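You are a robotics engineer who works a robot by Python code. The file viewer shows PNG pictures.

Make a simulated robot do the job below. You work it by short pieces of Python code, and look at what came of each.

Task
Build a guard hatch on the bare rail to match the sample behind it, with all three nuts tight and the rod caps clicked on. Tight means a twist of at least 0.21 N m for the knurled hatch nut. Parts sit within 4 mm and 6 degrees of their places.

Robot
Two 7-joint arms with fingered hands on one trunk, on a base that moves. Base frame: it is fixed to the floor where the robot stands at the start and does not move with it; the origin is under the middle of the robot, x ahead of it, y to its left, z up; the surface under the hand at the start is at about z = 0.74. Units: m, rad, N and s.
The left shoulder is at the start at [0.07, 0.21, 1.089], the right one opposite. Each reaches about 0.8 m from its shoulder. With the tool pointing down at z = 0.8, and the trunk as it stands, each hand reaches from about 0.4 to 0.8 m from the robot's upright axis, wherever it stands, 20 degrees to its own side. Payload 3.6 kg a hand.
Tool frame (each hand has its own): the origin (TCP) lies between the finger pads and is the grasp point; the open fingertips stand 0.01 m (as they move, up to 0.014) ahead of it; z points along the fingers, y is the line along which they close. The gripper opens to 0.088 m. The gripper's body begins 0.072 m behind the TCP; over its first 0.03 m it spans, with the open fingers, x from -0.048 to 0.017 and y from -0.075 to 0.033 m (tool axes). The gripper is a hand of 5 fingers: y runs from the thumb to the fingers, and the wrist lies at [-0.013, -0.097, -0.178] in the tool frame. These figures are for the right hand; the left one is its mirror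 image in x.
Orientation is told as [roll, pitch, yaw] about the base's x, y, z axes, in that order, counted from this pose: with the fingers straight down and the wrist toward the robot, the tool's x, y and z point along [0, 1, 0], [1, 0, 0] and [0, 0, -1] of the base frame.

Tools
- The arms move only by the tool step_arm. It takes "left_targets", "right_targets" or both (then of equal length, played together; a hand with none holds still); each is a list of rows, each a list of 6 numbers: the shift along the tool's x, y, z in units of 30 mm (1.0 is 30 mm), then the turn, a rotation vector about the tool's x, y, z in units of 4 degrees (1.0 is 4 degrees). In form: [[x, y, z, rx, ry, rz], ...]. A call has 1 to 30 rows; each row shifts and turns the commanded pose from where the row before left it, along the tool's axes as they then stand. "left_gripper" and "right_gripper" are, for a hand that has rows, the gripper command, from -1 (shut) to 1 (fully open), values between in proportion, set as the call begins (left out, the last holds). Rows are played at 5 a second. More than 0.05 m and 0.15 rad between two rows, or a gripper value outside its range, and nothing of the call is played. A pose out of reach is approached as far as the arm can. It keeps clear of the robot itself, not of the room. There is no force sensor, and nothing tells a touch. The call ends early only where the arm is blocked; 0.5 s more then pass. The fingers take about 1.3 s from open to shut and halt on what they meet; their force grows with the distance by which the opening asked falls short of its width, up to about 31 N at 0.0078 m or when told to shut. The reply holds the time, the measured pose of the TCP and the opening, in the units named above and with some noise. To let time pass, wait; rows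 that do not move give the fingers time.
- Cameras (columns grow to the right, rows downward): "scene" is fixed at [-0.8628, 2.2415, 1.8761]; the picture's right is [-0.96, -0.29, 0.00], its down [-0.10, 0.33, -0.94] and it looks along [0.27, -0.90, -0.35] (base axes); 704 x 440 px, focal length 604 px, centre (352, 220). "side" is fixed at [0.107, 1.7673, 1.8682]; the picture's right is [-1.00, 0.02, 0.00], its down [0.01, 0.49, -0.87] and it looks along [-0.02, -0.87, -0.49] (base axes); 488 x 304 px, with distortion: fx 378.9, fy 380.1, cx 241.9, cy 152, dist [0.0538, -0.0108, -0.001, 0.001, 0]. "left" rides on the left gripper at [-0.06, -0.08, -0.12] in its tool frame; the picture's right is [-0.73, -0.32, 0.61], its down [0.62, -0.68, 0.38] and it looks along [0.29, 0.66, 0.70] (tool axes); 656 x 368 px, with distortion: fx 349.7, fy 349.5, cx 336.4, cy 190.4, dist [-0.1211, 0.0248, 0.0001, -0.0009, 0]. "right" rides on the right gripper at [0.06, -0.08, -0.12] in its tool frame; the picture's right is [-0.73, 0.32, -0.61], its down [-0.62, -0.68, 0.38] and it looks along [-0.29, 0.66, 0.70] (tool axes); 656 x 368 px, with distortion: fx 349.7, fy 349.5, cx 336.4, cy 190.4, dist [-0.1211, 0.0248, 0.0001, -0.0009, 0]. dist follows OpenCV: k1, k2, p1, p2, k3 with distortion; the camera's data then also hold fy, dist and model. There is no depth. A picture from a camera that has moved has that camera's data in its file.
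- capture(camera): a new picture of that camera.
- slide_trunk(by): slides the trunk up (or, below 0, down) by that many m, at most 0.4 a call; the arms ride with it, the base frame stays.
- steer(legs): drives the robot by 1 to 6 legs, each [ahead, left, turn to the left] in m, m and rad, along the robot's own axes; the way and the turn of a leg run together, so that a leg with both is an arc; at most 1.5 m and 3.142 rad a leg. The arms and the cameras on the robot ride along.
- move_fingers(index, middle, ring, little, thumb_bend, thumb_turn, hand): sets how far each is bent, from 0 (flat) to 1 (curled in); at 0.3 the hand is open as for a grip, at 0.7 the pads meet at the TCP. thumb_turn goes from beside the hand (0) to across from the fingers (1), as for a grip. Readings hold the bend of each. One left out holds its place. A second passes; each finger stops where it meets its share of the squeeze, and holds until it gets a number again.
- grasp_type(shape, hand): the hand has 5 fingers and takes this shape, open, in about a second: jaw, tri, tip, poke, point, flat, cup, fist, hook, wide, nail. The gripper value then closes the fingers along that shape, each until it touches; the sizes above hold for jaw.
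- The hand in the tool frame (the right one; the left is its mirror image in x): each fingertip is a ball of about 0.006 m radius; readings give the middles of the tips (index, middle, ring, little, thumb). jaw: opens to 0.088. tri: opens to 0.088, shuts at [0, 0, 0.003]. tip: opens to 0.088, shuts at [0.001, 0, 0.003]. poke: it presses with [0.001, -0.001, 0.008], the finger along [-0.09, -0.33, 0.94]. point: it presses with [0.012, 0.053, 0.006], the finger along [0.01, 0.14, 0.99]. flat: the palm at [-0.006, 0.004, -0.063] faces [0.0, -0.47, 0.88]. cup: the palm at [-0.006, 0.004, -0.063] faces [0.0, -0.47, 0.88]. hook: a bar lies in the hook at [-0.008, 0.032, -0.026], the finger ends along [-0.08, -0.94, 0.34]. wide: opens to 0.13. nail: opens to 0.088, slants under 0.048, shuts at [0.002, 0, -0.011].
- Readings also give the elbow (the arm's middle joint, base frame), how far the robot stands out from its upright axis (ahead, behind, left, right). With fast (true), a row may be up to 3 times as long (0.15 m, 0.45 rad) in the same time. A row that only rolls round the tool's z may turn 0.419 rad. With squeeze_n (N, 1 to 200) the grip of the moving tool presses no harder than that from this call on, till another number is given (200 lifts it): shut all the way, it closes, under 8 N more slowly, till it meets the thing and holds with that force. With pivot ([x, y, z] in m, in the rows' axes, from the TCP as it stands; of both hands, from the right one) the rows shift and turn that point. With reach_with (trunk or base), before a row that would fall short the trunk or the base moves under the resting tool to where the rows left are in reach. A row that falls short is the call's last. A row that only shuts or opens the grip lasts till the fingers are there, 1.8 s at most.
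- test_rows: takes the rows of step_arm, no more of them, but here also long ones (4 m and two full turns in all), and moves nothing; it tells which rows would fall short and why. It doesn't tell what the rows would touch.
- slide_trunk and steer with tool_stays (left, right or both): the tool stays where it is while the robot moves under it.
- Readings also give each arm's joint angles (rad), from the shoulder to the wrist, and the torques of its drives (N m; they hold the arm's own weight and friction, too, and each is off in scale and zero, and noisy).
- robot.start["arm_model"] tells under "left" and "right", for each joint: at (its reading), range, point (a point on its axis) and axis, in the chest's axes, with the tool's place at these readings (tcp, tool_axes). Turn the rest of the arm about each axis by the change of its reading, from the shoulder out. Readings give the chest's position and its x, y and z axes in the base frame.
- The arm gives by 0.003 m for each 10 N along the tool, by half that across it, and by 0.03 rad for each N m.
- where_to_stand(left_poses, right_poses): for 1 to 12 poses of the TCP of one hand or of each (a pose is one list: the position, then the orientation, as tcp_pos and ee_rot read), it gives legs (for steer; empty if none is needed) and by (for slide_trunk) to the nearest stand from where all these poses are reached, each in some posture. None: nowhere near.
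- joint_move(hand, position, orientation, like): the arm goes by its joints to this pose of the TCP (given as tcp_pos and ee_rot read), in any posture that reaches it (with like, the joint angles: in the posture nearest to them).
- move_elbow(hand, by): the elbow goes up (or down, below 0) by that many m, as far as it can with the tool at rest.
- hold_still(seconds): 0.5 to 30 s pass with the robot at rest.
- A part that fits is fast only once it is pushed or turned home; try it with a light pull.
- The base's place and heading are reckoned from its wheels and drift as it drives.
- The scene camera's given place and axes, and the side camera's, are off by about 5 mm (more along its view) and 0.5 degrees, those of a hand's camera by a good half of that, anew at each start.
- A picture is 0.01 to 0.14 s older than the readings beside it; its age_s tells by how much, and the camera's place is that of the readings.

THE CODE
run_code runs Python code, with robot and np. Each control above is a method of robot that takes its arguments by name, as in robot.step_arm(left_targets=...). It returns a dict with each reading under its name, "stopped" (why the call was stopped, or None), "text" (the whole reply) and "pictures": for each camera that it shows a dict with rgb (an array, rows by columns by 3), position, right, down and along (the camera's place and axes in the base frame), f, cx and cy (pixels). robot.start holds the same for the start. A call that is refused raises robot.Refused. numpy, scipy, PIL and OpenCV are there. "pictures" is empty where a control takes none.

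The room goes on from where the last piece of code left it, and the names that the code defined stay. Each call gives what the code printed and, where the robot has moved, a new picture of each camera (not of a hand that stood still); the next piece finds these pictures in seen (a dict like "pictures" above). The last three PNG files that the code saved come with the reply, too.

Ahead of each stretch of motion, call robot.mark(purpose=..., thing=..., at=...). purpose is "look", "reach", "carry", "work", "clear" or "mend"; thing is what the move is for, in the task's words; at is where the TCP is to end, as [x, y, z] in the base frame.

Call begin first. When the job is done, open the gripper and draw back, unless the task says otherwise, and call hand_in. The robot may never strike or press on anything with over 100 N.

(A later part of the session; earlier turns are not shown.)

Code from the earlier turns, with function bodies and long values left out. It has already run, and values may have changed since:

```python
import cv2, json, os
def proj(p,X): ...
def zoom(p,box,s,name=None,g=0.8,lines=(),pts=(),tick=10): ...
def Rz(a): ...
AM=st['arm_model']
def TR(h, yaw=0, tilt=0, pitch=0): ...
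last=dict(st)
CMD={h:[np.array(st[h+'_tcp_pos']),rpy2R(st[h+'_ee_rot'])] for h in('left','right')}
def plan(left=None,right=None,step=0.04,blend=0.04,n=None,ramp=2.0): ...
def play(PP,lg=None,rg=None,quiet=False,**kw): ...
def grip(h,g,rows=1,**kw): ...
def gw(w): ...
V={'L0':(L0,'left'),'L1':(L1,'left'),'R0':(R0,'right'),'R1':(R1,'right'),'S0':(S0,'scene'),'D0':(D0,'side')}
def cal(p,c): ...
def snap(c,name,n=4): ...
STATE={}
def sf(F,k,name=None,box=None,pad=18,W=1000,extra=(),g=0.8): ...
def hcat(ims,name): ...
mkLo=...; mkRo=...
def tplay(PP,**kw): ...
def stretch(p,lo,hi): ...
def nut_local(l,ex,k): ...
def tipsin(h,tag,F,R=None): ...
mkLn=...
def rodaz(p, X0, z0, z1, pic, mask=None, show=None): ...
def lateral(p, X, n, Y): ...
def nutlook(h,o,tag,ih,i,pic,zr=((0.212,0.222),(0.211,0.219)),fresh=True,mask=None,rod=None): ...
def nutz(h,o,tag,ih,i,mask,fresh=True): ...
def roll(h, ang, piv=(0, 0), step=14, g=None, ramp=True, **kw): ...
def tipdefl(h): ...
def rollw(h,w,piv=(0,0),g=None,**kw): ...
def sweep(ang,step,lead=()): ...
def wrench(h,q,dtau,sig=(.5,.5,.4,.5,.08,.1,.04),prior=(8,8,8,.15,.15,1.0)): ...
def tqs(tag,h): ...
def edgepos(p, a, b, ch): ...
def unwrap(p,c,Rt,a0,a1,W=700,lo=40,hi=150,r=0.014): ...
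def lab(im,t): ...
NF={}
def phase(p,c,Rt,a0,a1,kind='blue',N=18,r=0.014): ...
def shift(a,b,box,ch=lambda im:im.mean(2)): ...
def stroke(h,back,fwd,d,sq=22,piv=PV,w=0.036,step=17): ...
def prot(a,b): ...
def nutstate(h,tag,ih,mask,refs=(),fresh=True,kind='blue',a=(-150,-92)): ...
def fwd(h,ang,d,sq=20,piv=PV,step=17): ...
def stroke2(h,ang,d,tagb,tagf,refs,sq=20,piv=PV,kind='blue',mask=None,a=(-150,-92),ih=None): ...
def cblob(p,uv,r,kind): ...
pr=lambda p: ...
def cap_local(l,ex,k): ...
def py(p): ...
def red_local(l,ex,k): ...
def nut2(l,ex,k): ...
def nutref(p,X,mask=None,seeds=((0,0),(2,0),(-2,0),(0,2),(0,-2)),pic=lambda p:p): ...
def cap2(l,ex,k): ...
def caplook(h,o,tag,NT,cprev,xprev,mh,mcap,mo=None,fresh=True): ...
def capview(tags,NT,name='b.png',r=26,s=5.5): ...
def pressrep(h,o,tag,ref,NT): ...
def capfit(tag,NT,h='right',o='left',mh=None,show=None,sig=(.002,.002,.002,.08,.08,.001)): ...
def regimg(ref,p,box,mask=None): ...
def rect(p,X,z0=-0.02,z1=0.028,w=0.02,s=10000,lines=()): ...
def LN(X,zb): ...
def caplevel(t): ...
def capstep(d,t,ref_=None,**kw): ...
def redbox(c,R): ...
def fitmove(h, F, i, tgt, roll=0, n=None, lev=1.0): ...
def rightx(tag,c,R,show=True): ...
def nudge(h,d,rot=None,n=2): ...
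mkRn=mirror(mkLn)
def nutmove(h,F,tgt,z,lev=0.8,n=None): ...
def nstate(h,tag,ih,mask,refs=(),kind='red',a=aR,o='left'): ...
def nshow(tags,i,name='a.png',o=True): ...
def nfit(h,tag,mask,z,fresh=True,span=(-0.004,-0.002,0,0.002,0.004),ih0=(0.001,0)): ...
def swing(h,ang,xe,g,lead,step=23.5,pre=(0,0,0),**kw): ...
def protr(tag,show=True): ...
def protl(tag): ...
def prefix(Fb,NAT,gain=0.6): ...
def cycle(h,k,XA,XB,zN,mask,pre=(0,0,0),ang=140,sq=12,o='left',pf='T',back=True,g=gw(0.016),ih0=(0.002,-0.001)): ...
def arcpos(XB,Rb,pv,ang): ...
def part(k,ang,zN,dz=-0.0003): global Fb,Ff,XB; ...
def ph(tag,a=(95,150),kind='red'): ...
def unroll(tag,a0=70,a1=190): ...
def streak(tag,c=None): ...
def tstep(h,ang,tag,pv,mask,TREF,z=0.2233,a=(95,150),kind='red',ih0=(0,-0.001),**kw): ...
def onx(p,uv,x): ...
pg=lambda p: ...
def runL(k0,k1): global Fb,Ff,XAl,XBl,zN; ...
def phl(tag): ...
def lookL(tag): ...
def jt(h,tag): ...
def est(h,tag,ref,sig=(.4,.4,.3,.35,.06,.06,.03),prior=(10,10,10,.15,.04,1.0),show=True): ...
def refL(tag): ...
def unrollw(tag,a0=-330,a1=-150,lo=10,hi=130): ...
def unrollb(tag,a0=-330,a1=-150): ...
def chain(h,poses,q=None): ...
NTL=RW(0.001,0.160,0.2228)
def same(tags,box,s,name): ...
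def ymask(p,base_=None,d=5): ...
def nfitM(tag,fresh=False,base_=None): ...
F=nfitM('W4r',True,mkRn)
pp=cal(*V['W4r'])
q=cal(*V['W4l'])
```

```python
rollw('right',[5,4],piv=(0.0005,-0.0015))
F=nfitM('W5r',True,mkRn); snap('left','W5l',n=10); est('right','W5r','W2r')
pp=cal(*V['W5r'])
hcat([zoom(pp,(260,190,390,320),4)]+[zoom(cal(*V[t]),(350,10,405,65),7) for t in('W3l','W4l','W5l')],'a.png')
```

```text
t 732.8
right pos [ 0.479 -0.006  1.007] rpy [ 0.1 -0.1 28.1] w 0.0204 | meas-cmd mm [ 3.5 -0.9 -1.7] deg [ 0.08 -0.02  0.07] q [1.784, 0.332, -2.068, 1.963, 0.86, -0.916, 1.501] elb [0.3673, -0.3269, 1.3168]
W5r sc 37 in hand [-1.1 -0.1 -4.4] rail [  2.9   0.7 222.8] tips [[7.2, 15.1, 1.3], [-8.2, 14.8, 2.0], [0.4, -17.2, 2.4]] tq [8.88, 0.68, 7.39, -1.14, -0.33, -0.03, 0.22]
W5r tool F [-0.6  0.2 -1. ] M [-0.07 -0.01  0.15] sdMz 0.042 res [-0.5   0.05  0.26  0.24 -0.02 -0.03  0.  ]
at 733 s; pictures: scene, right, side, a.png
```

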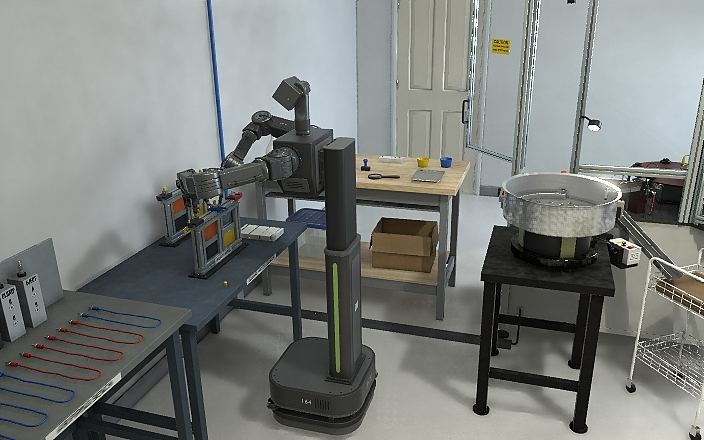

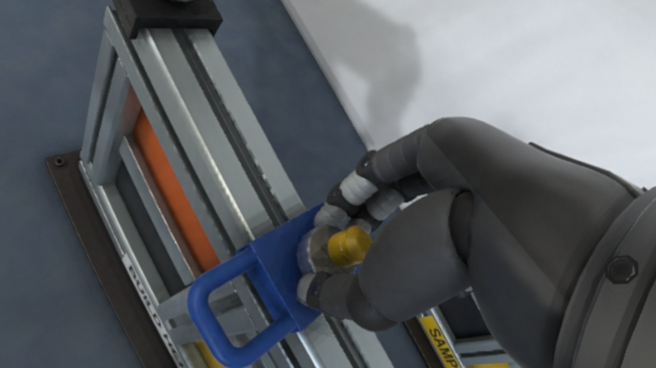

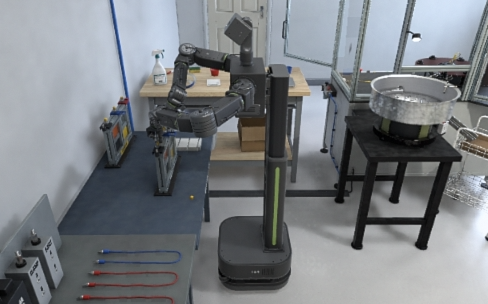

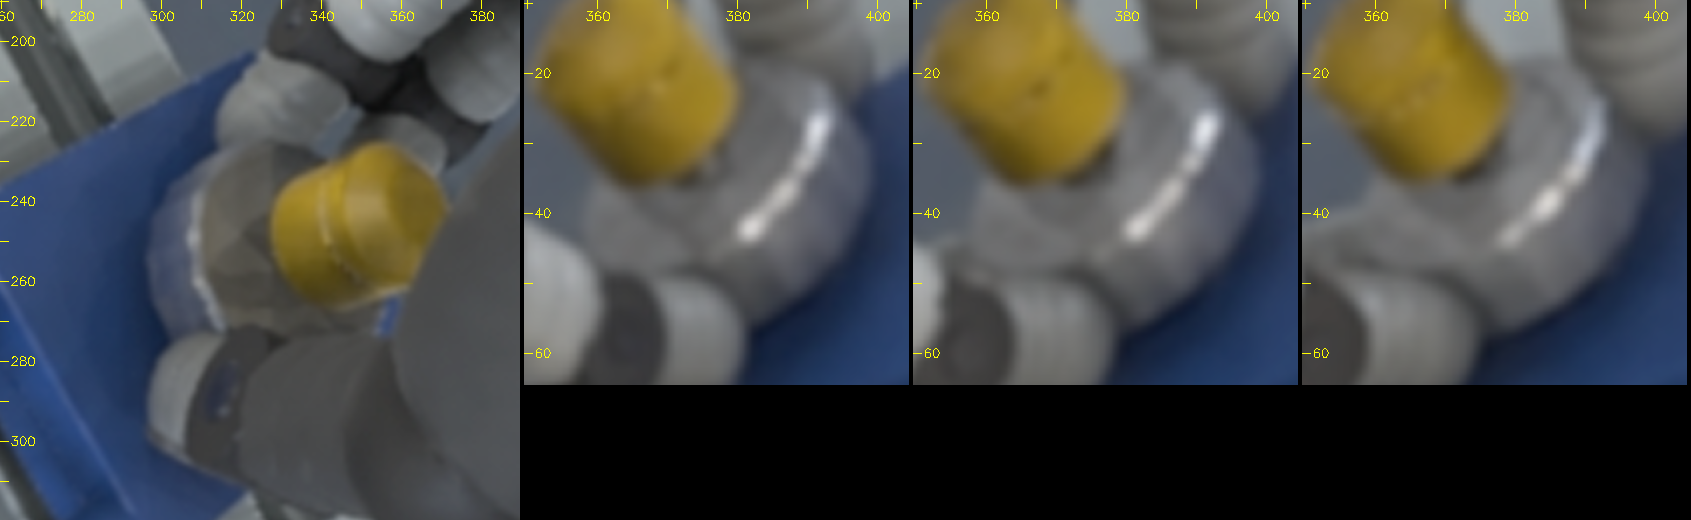

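```python
print(last["right joints allow a turn about the tool's z of"] if "right joints allow a turn about the tool's z of" in last else [l for l in last['text'].split('\n') if 'allow' in l], AM['right']['range'])
rollw('right',[5,5],piv=(0.0005,-0.0015))
F=nfitM('W6r',True,mkRn); snap('left','W6l',n=10); est('right','W6r','W2r')
pp=cal(*V['W6r'])
hcat([zoom(pp,(260,190,390,320),4)]+[zoom(cal(*V[t]),(350,10,405,65),7) for t in('W4l','W5l','W6l')],'a.png')
```

```text
[1.745, -0.524] [[-1.15192, 2.96706], [-0.40143, 2.56563], [-2.56563, 2.56563], [0.03491, 2.51327], [-2.86234, 2.86234], [-1.41372, 1.41372], [-3.00197, 3.00197]]
t 733.6
right pos [ 0.479 -0.005  1.007] rpy [ 0.2  0.  17.9] w 0.0205 | meas-cmd mm [ 3.6 -0.4 -1.6] deg [ 0.16  0.05 -0.12] q [1.77, 0.29, -2.051, 1.96, 0.862, -1.054, 1.672] elb [0.3719, -0.3126, 1.3184]
W6r sc 37 in hand [-1.4  0.3 -3.7] rail [  4.2  -0.6 222.8] tips [[7.2, 15.1, 1.3], [-8.2, 14.8, 2.0], [0.4, -17.2, 2.4]] tq [9.57, 0.83, 7.91, -2.07, -0.87, -0.33, 0.36]
W6r tool F [-0.9  2.8 -1.5] M [-0.23 -0.02  0.3 ] sdMz 0.042 res [-0.84 -0.4   0.33  0.53 -0.06 -0.06  0.  ]
at 734 s; pictures: scene, right, side, a.png
```

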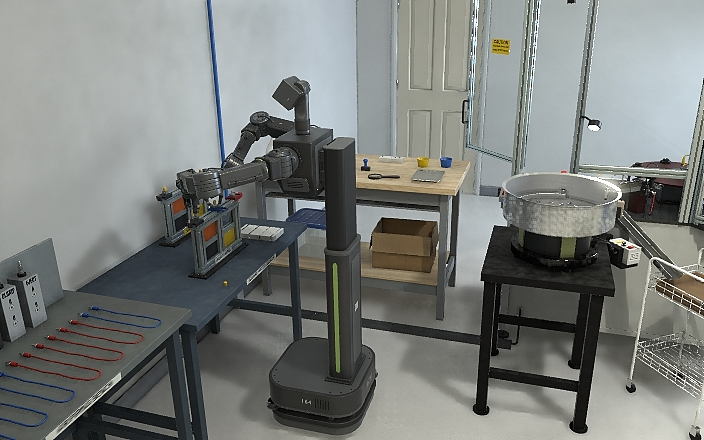

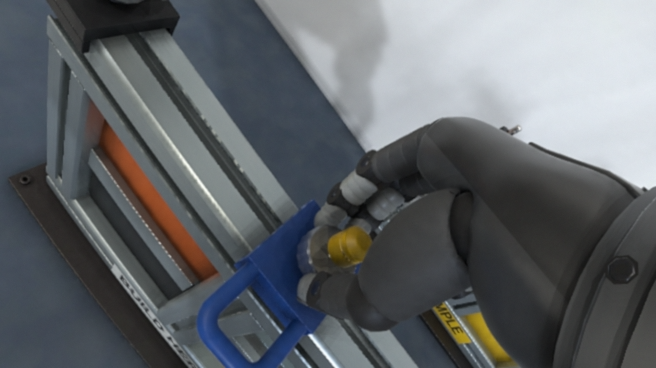

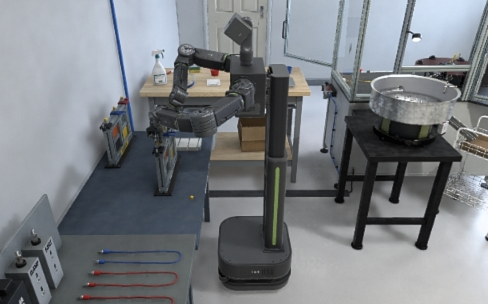

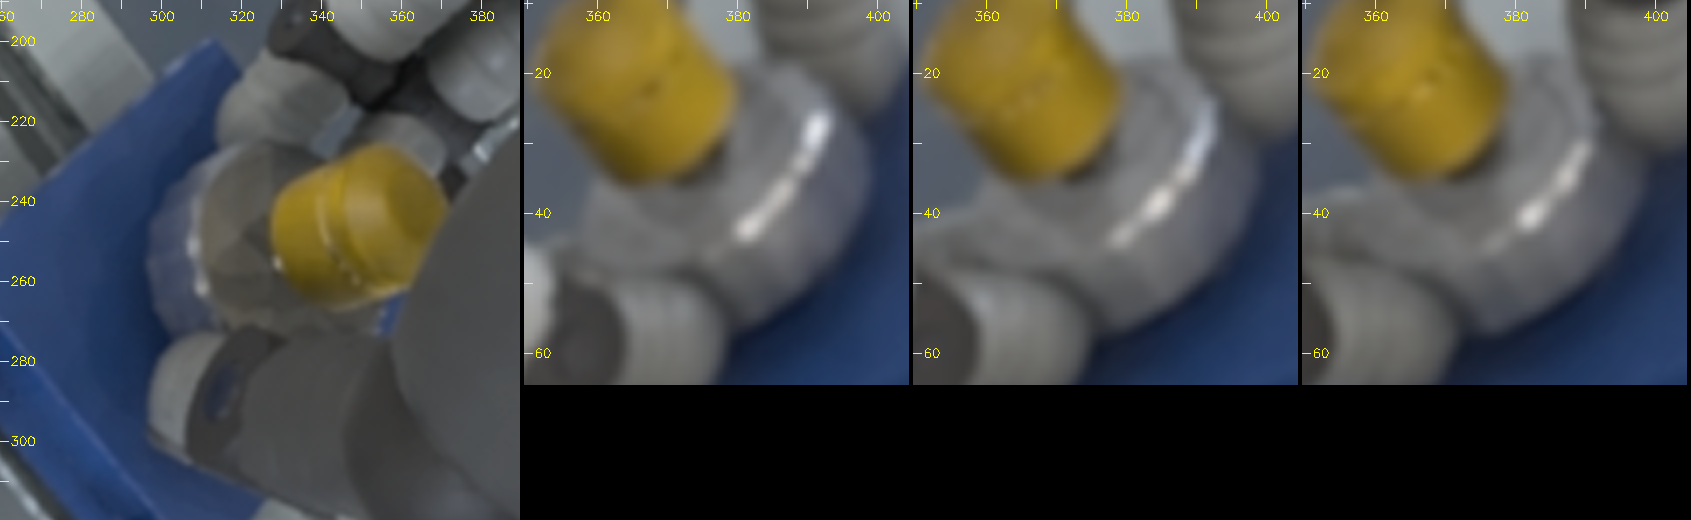

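```python
rollw('right',[5,5],piv=(0.0005,-0.0015))
F=nfitM('W7r',True,mkRn); snap('left','W7l',n=10); est('right','W7r','W2r')
pp=cal(*V['W7r'])
hcat([zoom(pp,(260,190,390,320),4)]+[zoom(cal(*V[t]),(350,10,405,65),7) for t in('W5l','W6l','W7l')],'a.png')
```

```text
t 734.4
right pos [ 0.479 -0.006  1.007] rpy [-0.2  0.1  8.2] w 0.0205 | meas-cmd mm [ 3.5 -0.4 -1.9] deg [-0.24  0.08  0.19] q [1.751, 0.248, -2.025, 1.943, 0.888, -1.19, 1.805] elb [0.376, -0.3, 1.3105]
W7r sc 41 in hand [-1.6  0.9 -3.3] rail [  3.9  -0.6 222.9] tips [[7.2, 15.1, 1.3], [-8.2, 14.8, 2.0], [-1.1, -17.1, 1.6]] tq [9.41, 1.56, 5.68, -1.78, -0.43, -0.68, 0.32]
W7r tool F [-2.7  1.9  0.7] M [-0.2  -0.    0.34] sdMz 0.042 res [ 0.1  -0.29 -0.29  0.56 -0.04 -0.02  0.01]
at 734 s; pictures: scene, right, side, a.png
```

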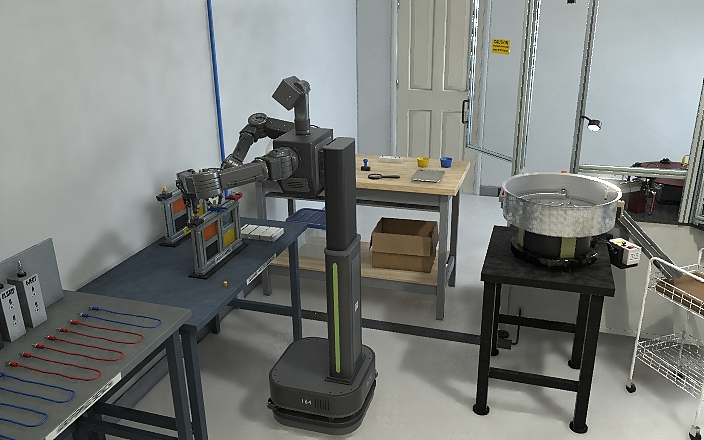

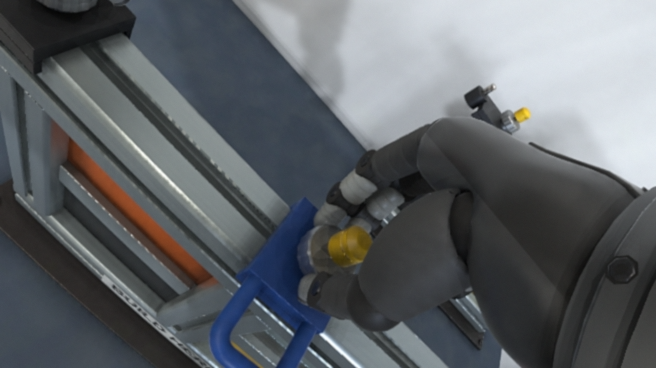

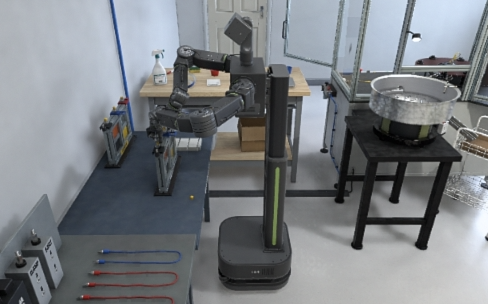

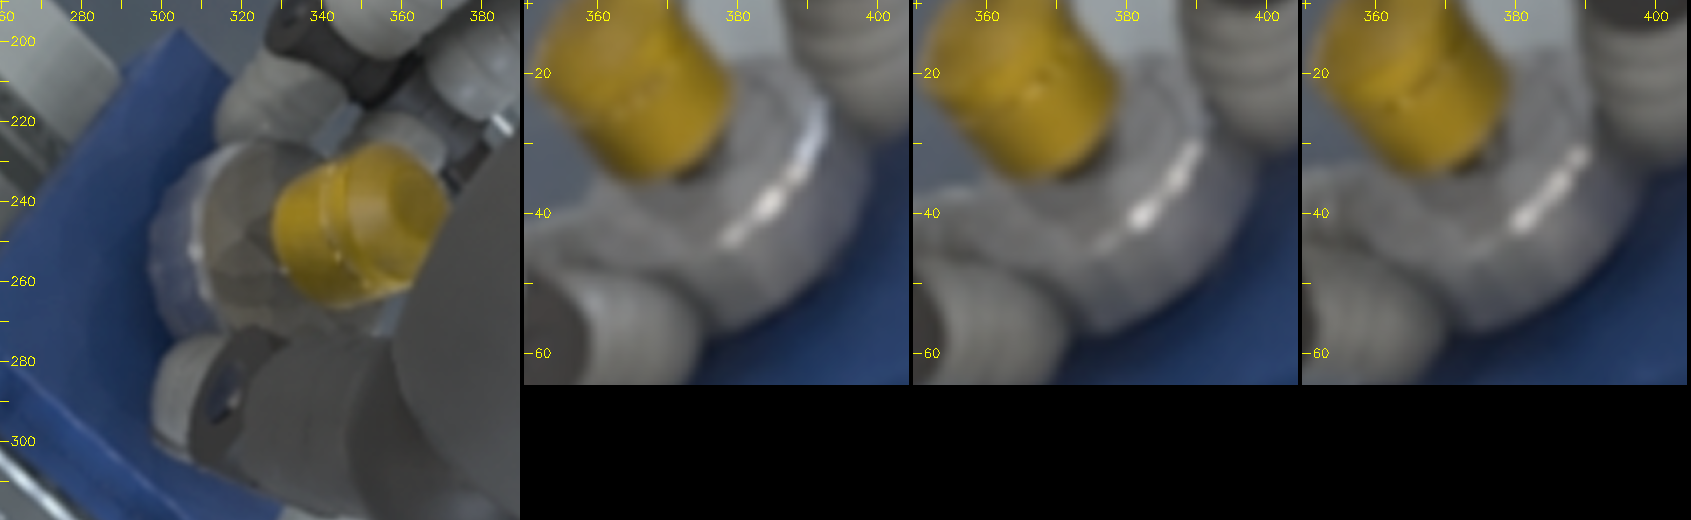

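```python
rollw('right',[5,4],piv=(0.0005,-0.0015))
F=nfitM('W8r',True,mkRn); snap('left','W8l',n=10); est('right','W8r','W2r')
pp=cal(*V['W8r'])
hcat([zoom(pp,(260,190,390,320),4)]+[zoom(cal(*V[t]),(350,10,405,65),7) for t in('W6l','W7l','W8l')],'a.png')
```

```text
t 735.3
right pos [ 0.482 -0.003  1.006] rpy [-0.2 -0.2 -1. ] w 0.0181 | meas-cmd mm [ 6.2  3.  -2.6] deg [-0.18 -0.23  0.03] q [1.738, 0.201, -2.011, 1.908, 0.923, -1.295, 1.934] elb [0.3797, -0.2844, 1.3095]
W8r sc 18 in hand [ 3.6 -6.  -4.3] rail [  0.3   7.8 222.5] tips [[5.8, 11.1, 1.8], [-7.9, 14.2, 1.4], [12.9, -1.0, -2.7]] tq [8.18, 1.9, 4.47, 0.8, 0.73, -1.17, -0.22]
W8r tool F [-8.7 -4.9 -1.5] M [-0.17  0.   -0.05] sdMz 0.042 res [-0.07 -0.1  -0.16  0.54 -0.03 -0.02  0.01]
at 735 s; pictures: scene, right, side, a.png
```

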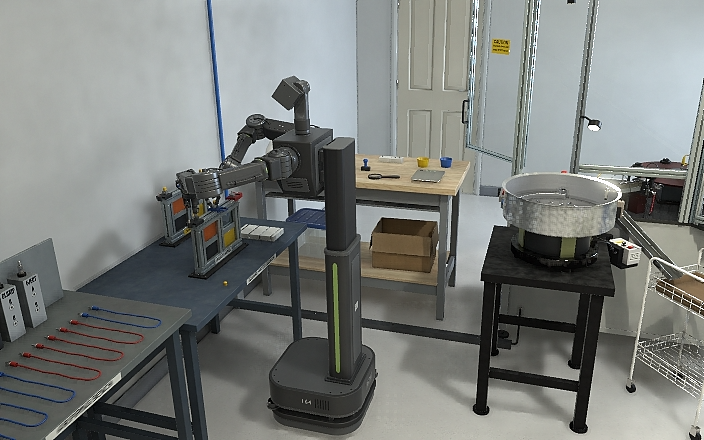

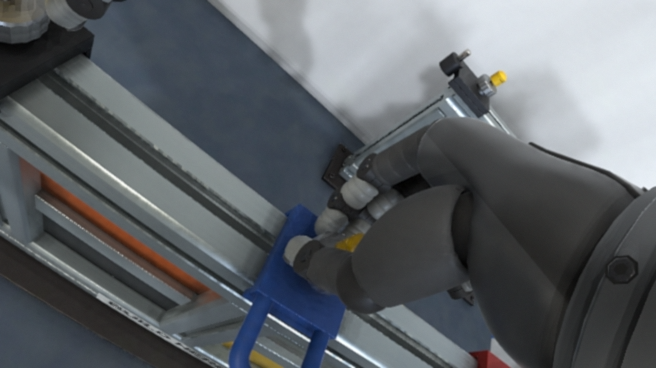

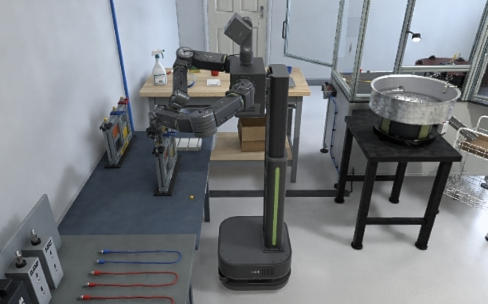

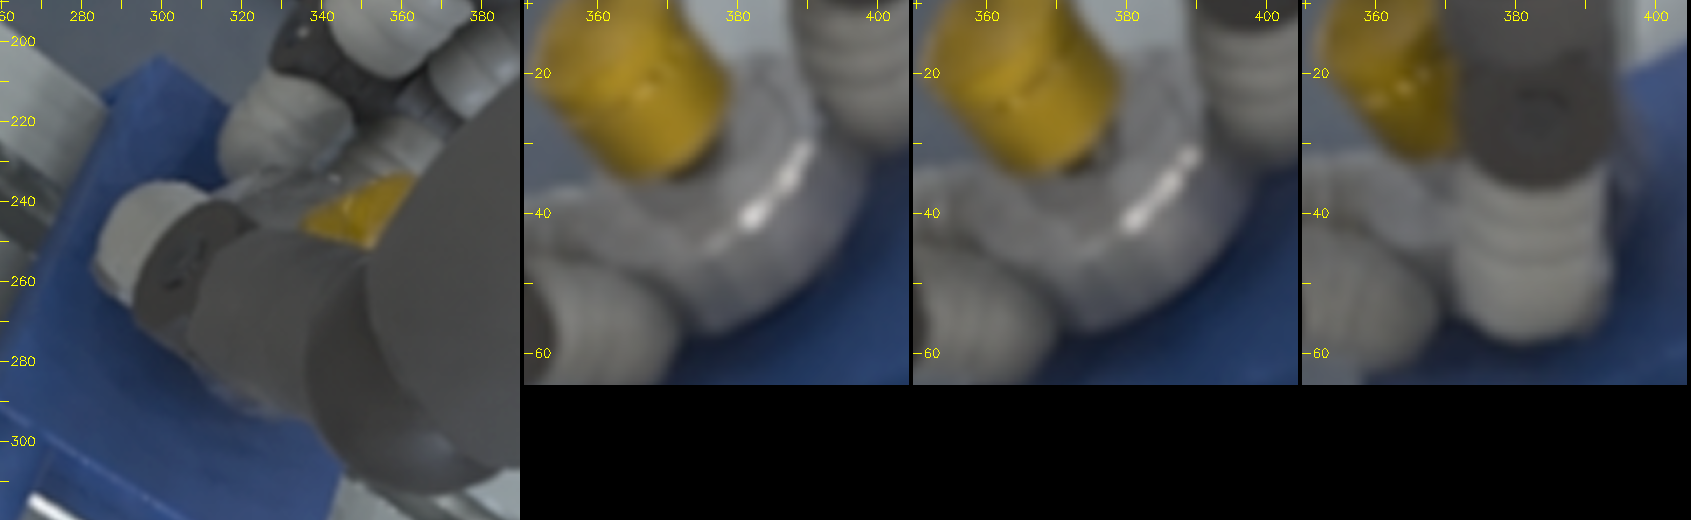

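```python
robot.mark(purpose='clear',thing='middle nut',at=[float(CMD['right'][0][0]),float(CMD['right'][0][1]),1.075])
grip('right',gw(0.040),squeeze_n=20)
F=nfitM('W9r',True,mkRo); snap('left','W9l',n=10)
for t in('W3r','W4r','W5r','W6r','W7r'):
    y0,y1,y=[STATE[k][0]['right_ee_rot'][2] for k in('W2r','W9r',t)]; f=(y-y0)/(y1-y0); est('right',t,(1-f)*tqs('W2r','right')+f*tqs('W9r','right'))
pp=cal(*V['W9r'])
hcat([zoom(pp,(260,190,390,320),4)]+[zoom(cal(*V[t]),(345,0,405,65),6.5) for t in('W2l','W7l','W9l')],'a.png')
```

```text
t 737.1 chest [0.0056, -0.0396, 1.269]
right pos [ 0.479 -0.007  1.008] rpy [-0.1 -0.1 -1.3] w 0.0407 | meas-cmd mm [ 3.4 -1.4 -0.6] deg [-0.12 -0.11 -0.32] q [1.738, 0.201, -2.011, 1.913, 0.925, -1.304, 1.939] elb [0.3797, -0.2844, 1.3095]
W9r sc 60 in hand [-0.7 -0.2 -3.3] rail [  4.4   0.9 223.1] tips [[7.0, 26.0, 4.2], [-7.6, 26.0, 3.4], [-0.3, -26.5, 3.1]] tq [8.67, 0.0, 6.97, -0.77, -0.36, -0.1, 0.02]
W3r tool F [ 1.   4.1 -2. ] M [ 0.03 -0.01  0.03] sdMz 0.044 res [-0.3  -0.1   0.36  0.24 -0.03 -0.04  0.  ]
W4r tool F [ 0.9  2.3 -0.9] M [-0.03 -0.01  0.11] sdMz 0.042 res [-0.01 -0.44  0.05  0.2  -0.02 -0.03  0.  ]
W5r tool F [-0.   0.4 -0.8] M [-0.02  0.    0.18] sdMz 0.042 res [-0.28  0.36  0.13  0.07 -0.01  0.    0.  ]
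W6r tool F [-0.   3.2 -1.1] M [-0.13 -0.01  0.34] sdMz 0.042 res [-0.52 -0.01  0.19  0.35 -0.03 -0.03  0.  ]
W7r tool F [-1.7  2.3  1.3] M [-0.06  0.01  0.39] sdMz 0.042 res [ 0.54  0.15 -0.44  0.39 -0.02  0.02  0.01]
at 737 s; pictures: scene, right, side, a.png
```

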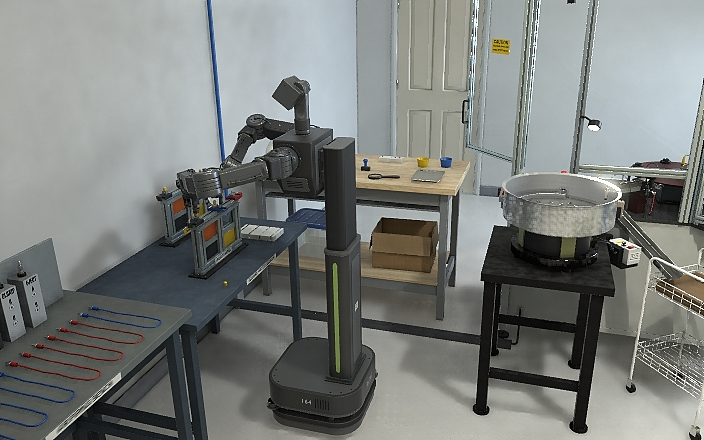

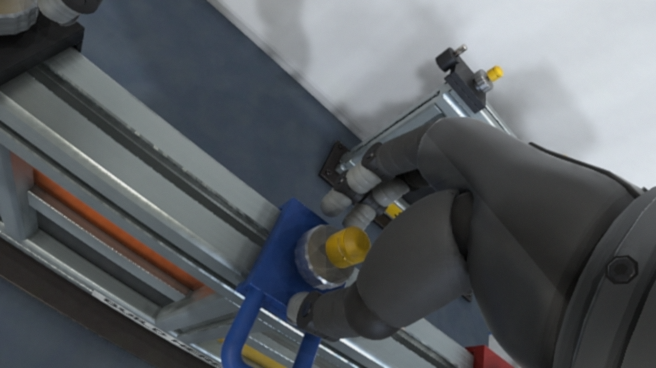

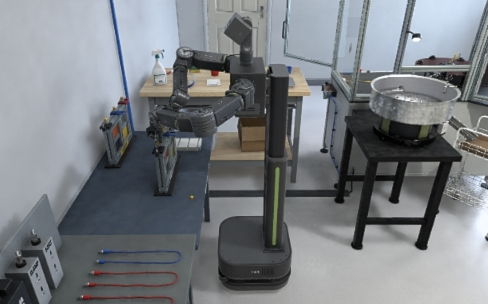

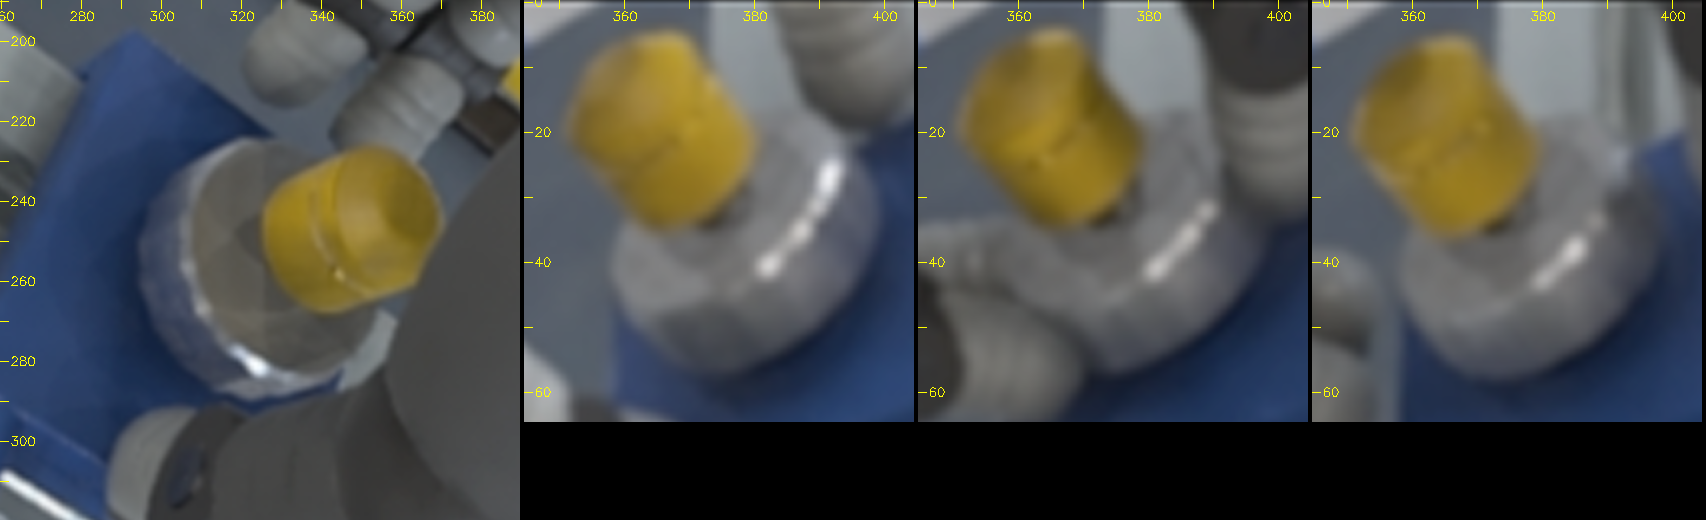

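```python
xr,Rr=CMD['right']
W=[(xr+[0,0,0.04],Rr),(np.array([0.468,-0.02,1.08]),TR('right',66))]
PP=plan(right=W,blend=0.015,step=0.04); print(np.round([p_[0] for p_ in PP['right']],3)); chain('right',PP['right'])
tplay(PP)
def nfitL(tag,fresh=False,base_=None):
    if fresh: snap('left',tag,n=10)
    p=cal(*V[tag]); F=nfit('left',tag,ymask(p,base_),0.2228,fresh=False,span=(-0.003,-0.0015,0,0.0015,0.003),ih0=(0.0,-0.0015)); return F
F=nfitL('X0l',True,mkLo); q=snap('right','X0r',n=10); u=proj(q,NTL)[0]; print(u)
hcat([sf(F,0,W=500),zoom(q,(u[0]-30,u[1]-35,u[0]+30,u[1]+25),9)],'a.png')
```

```text
[[ 0.475 -0.005  1.018]
 [ 0.475 -0.006  1.045]
 [ 0.475 -0.007  1.052]
 [ 0.474 -0.008  1.055]
 [ 0.473 -0.01   1.058]
 [ 0.473 -0.011  1.061]
 [ 0.472 -0.013  1.064]
 [ 0.471 -0.014  1.067]
 [ 0.47  -0.016  1.071]
 [ 0.47  -0.017  1.074]
 [ 0.469 -0.019  1.077]
 [ 0.468 -0.02   1.079]
 [ 0.468 -0.02   1.08 ]]
0 [ 0.475 -0.005  1.018] err 0.0 marg 0.24 6 [ 1.89  0.13 -2.13  1.92  1.02 -1.18  2.02]
3 [ 0.474 -0.008  1.055] err 0.0 marg 0.35 6 [ 1.95  0.24 -2.08  1.99  1.03 -1.06  1.77]
6 [ 0.472 -0.013  1.064] err 0.0 marg 0.46 6 [ 1.83  0.42 -1.94  2.02  1.02 -0.95  1.29]
9 [ 0.47  -0.017  1.074] err 0.0 marg 0.53 4 [ 1.71  0.53 -1.79  1.98  1.22 -0.85  0.7 ]
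12 [ 0.468 -0.02   1.08 ] err 0.0 marg 0.56 6 [ 1.62  0.57 -1.67  1.92  1.43 -0.86  0.27]
t 740.2 chest [0.0057, -0.0409, 1.2679]
right pos [ 0.472 -0.02   1.078] rpy [-0.1  0.2 65.5] w 0.0403 | meas-cmd mm [ 4.1 -0.3 -2. ] deg [-0.2  -0.03 -0.51] q [1.93, 0.499, -2.032, 1.92, 1.588, -0.579, 0.302] elb [0.3422, -0.3724, 1.3556]
X0l sc 53 in hand [ 1.7 -1.4 14.6] rail [  0.2 159.6 223.4] tips [[-6.1, 23.3, 2.4], [6.9, 23.2, 3.5], [0.2, -24.4, 3.4]] tq [14.58, 0.53, 6.37, 0.55, 0.11, 0.3, 0.04]
[283.736  74.132]
at 740 s; pictures: scene, right, side, a.png
```

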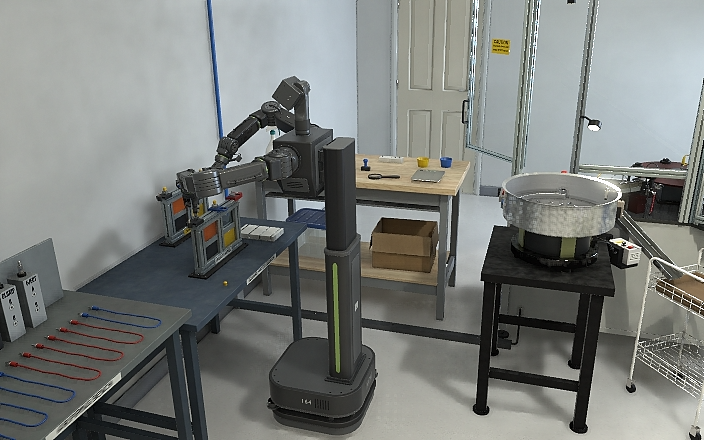

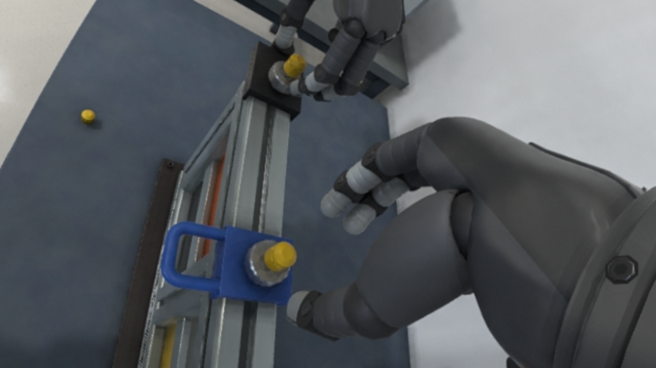

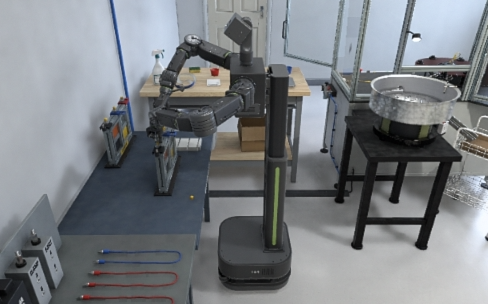

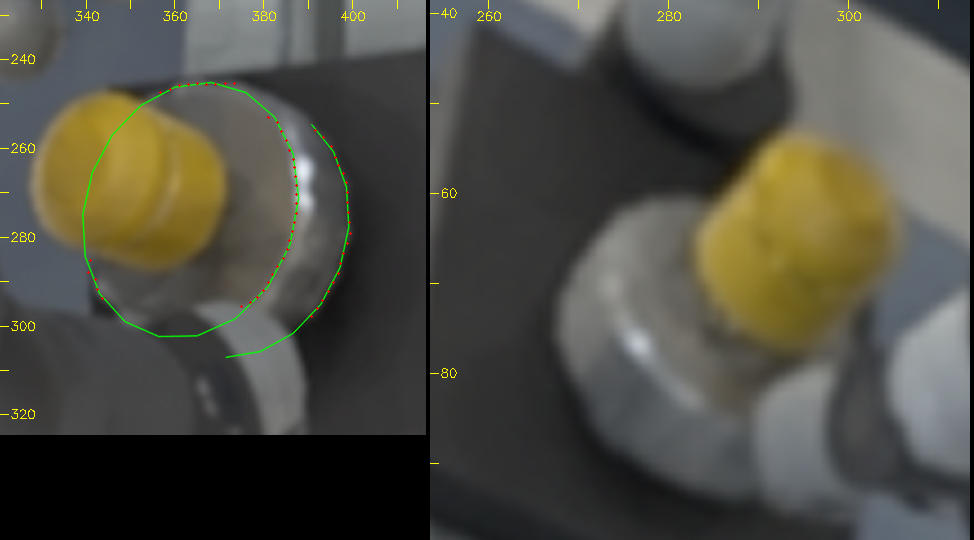

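```python
x,R=CMD['left']; xe=x+R@np.array([0.0003,0,0.0178])
robot.mark(purpose='reach',thing='left nut',at=[float(v) for v in xe])
play(plan(left=[(xe,R)],n=3),lg=gw(0.037),squeeze_n=20)
F=nfitL('X1l',True,mkLo); snap('right','X1r',n=10)
if -0.0003<F['ih'][0]<0.0025 and -0.005<F['ih'][2]<-0.0015:
    robot.mark(purpose='work',thing='left nut',at=[float(v) for v in xe])
    grip('left',gw(0.0125),squeeze_n=20)
    F=nfitL('X2l',True,mkLn); snap('right','X2r',n=10); est('left','X2l','X1l')
t='X2' if 'X2l' in V else 'X1'
hcat([zoom(cal(*V[t+'l']),(285,190,415,320),4.5),zoom(cal(*V[t+'r']),(255,45,315,105),9)],'a.png')
```

```text
t 741.3 chest [0.0058, -0.0411, 1.2679]
left pos [0.477 0.152 1.008] rpy [  0.2  -0.1 -60.4] w 0.0371 | meas-cmd mm [ 3.   0.9 -0.1] deg [-0.01 -0.21 -0.39] q [1.531, 1.122, -1.785, 1.963, 1.639, -0.716, -0.304] elb [0.2238, 0.4379, 1.2572]
X1l sc 47 in hand [ 2.1 -1.4 -2.5] rail [  0.2 159.7 222.7] tips [[-7.2, 25.1, 3.4], [7.5, 25.6, 3.2], [0.1, -25.3, 2.5]] tq [14.14, 1.17, 6.29, 0.92, 0.17, 0.33, 0.01]
t 742.5 chest [0.0052, -0.0399, 1.2682]
left pos [0.475 0.153 1.007] rpy [  0.1  -0.1 -60.4] w 0.0229 | meas-cmd mm [ 1.3  2.1 -1.3] deg [-0.07 -0.11 -0.39] q [1.531, 1.124, -1.785, 1.963, 1.641, -0.717, -0.305] elb [0.2247, 0.4376, 1.2579]
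X2l sc 42 in hand [ 2.1  0.2 -3.7] rail [  0.6 161.1 222.6] tips [[-7.9, 15.9, 1.8], [8.2, 16.4, 2.6], [0.0, -15.4, 1.1]] tq [15.73, -0.7, 7.83, 0.23, 0.12, 0.83, 0.03]
X2l tool F [ 1.3  3.2 -1.9] M [ 0.26 -0.01 -0.  ] sdMz 0.047 res [ 0.26 -1.04  0.19 -0.57  0.   -0.05  0.  ]
at 742 s; pictures: scene, left, side, a.png
```

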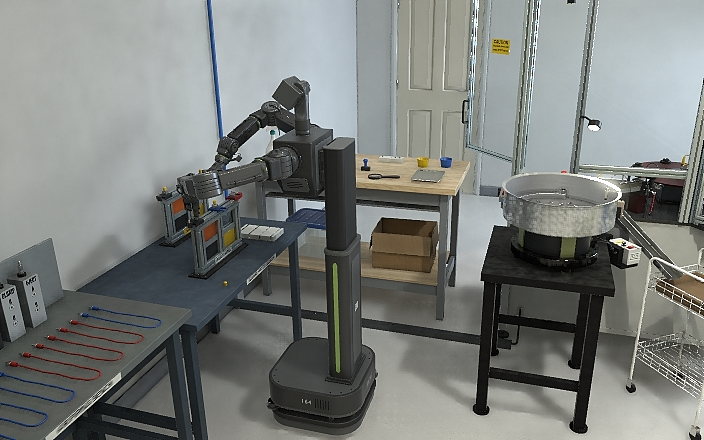

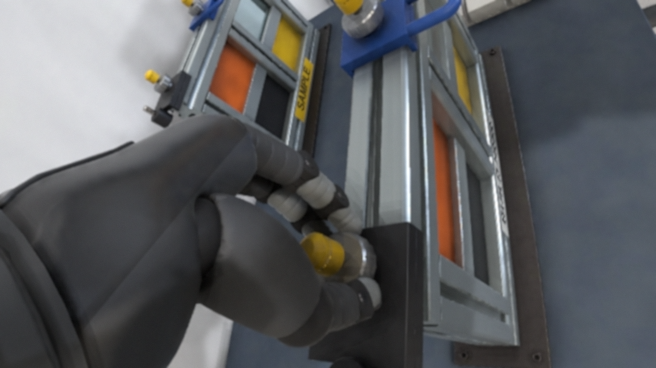

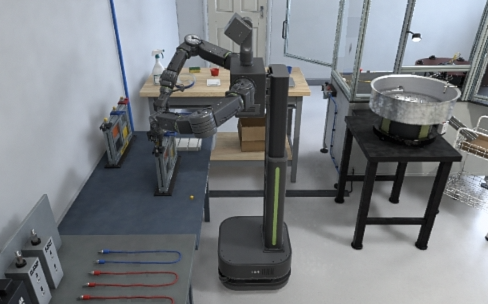

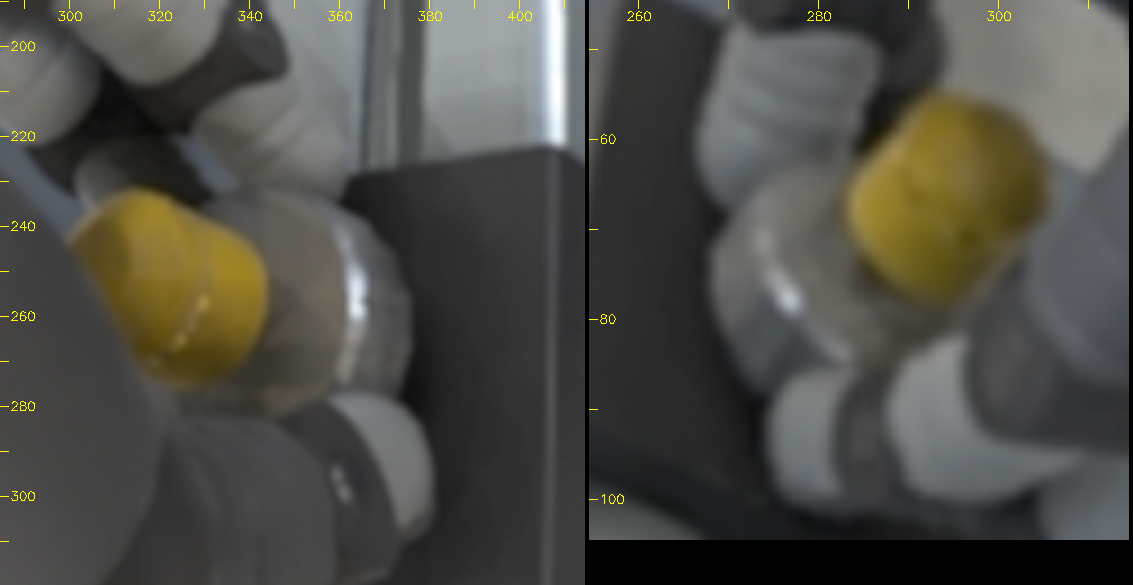

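```python
def turnL(angs,shift=(0,0),piv=(0.001,-0.0012)):
    x,R=CMD['left']; pv=np.r_[piv,0]; c=x+R@pv; P=[]; a=0; tot=sum(angs)
    for d in angs:
        a+=d; R2=R@Rz(a); P.append((c-R2@pv+R2@np.r_[shift,0]*a/tot,R2))
    return play({'left':P})
def seeL(t,tags):
    F=nfitL(t+'l',True,mkLn); snap('right',t+'r',n=10); est('left',t+'l','X1l')
    hcat([zoom(cal(*V[t+'l']),(285,190,415,320),4)]+[zoom(cal(*V[k+'r']),(260,50,310,100),8) for k in tags+[t]],'a.png')
turnL([7,7,6],shift=(0.0013,0))
seeL('X3',['X1','X2'])
```

```text
t 743.7 chest [0.0065, -0.0391, 1.2677]
left pos [0.476 0.154 1.008] rpy [ -0.2   0.1 -80.2] w 0.0222 | meas-cmd mm [ 1.3  2.4 -1. ] deg [ 0.02  0.24 -0.21] q [1.468, 1.059, -1.693, 1.81, 1.951, -0.897, -0.857] elb [0.2419, 0.4254, 1.2448]
X3l sc 36 in hand [ 0.9 -0.4 -3.2] rail [  2.1 160.7 222.9] tips [[-6.1, 16.3, 1.5], [9.7, 15.7, 1.8], [-5.2, -14.9, 2.0]] tq [17.34, -0.85, 7.98, 1.7, 0.44, 0.69, -0.02]
X3l tool F [ 0.5  2.5 -4.9] M [ 0.32 -0.    0.12] sdMz 0.044 res [ 1.04 -0.93 -0.33  0.13 -0.05 -0.03  0.02]
at 744 s; pictures: scene, left, side, a.png
```

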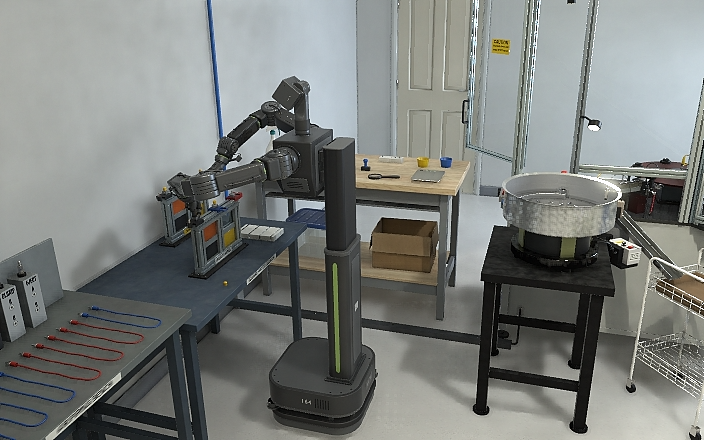

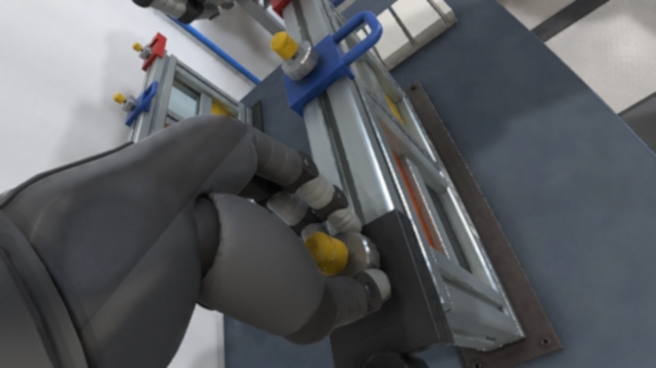

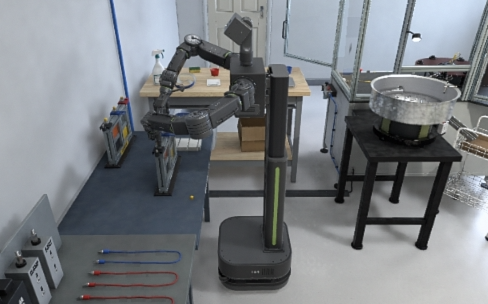

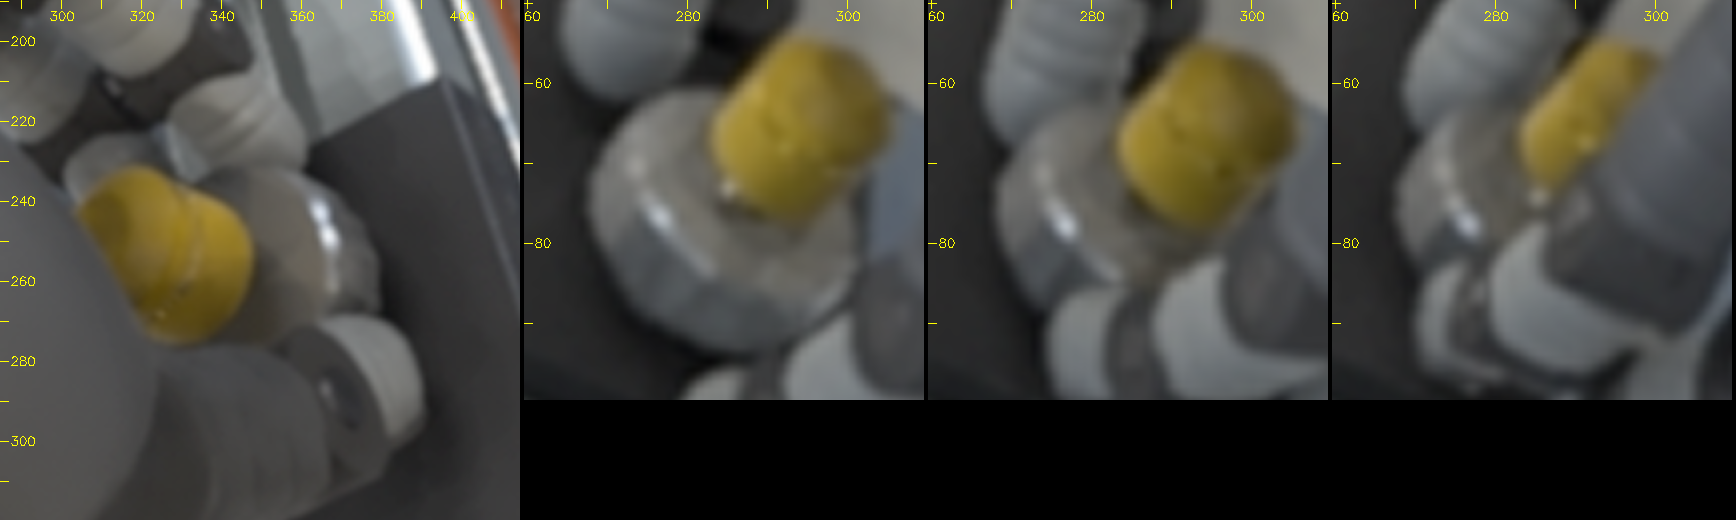

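```python
turnL([5,4],shift=(0.0015,0),piv=(0,-0.0012))
seeL('X4',['X2','X3'])
```

```text
t 744.6 chest [0.0056, -0.0398, 1.2687]
left pos [0.476 0.154 1.008] rpy [ -0.3  -0.1 -89. ] w 0.0219 | meas-cmd mm [ 0.1  2.5 -0.9] deg [-0.06  0.29  0.02] q [1.445, 1.016, -1.658, 1.738, 2.028, -1.0, -1.038] elb [0.2526, 0.4158, 1.2426]
X4l sc 34 in hand [ 1.4  0.4 -1.8] rail [  0.9 160.2 222.5] tips [[-8.3, 14.4, 2.0], [9.7, 15.7, 1.8], [-5.9, -14.9, 2.2]] tq [19.54, -1.22, 9.27, 0.55, 0.4, 1.11, -0.31]
X4l tool F [ 3.7  2.1 -7.7] M [ 0.26 -0.01  0.38] sdMz 0.043 res [ 1.33 -1.22 -0.63 -0.52 -0.02 -0.03  0.01]
at 745 s; pictures: scene, left, side, a.png
```

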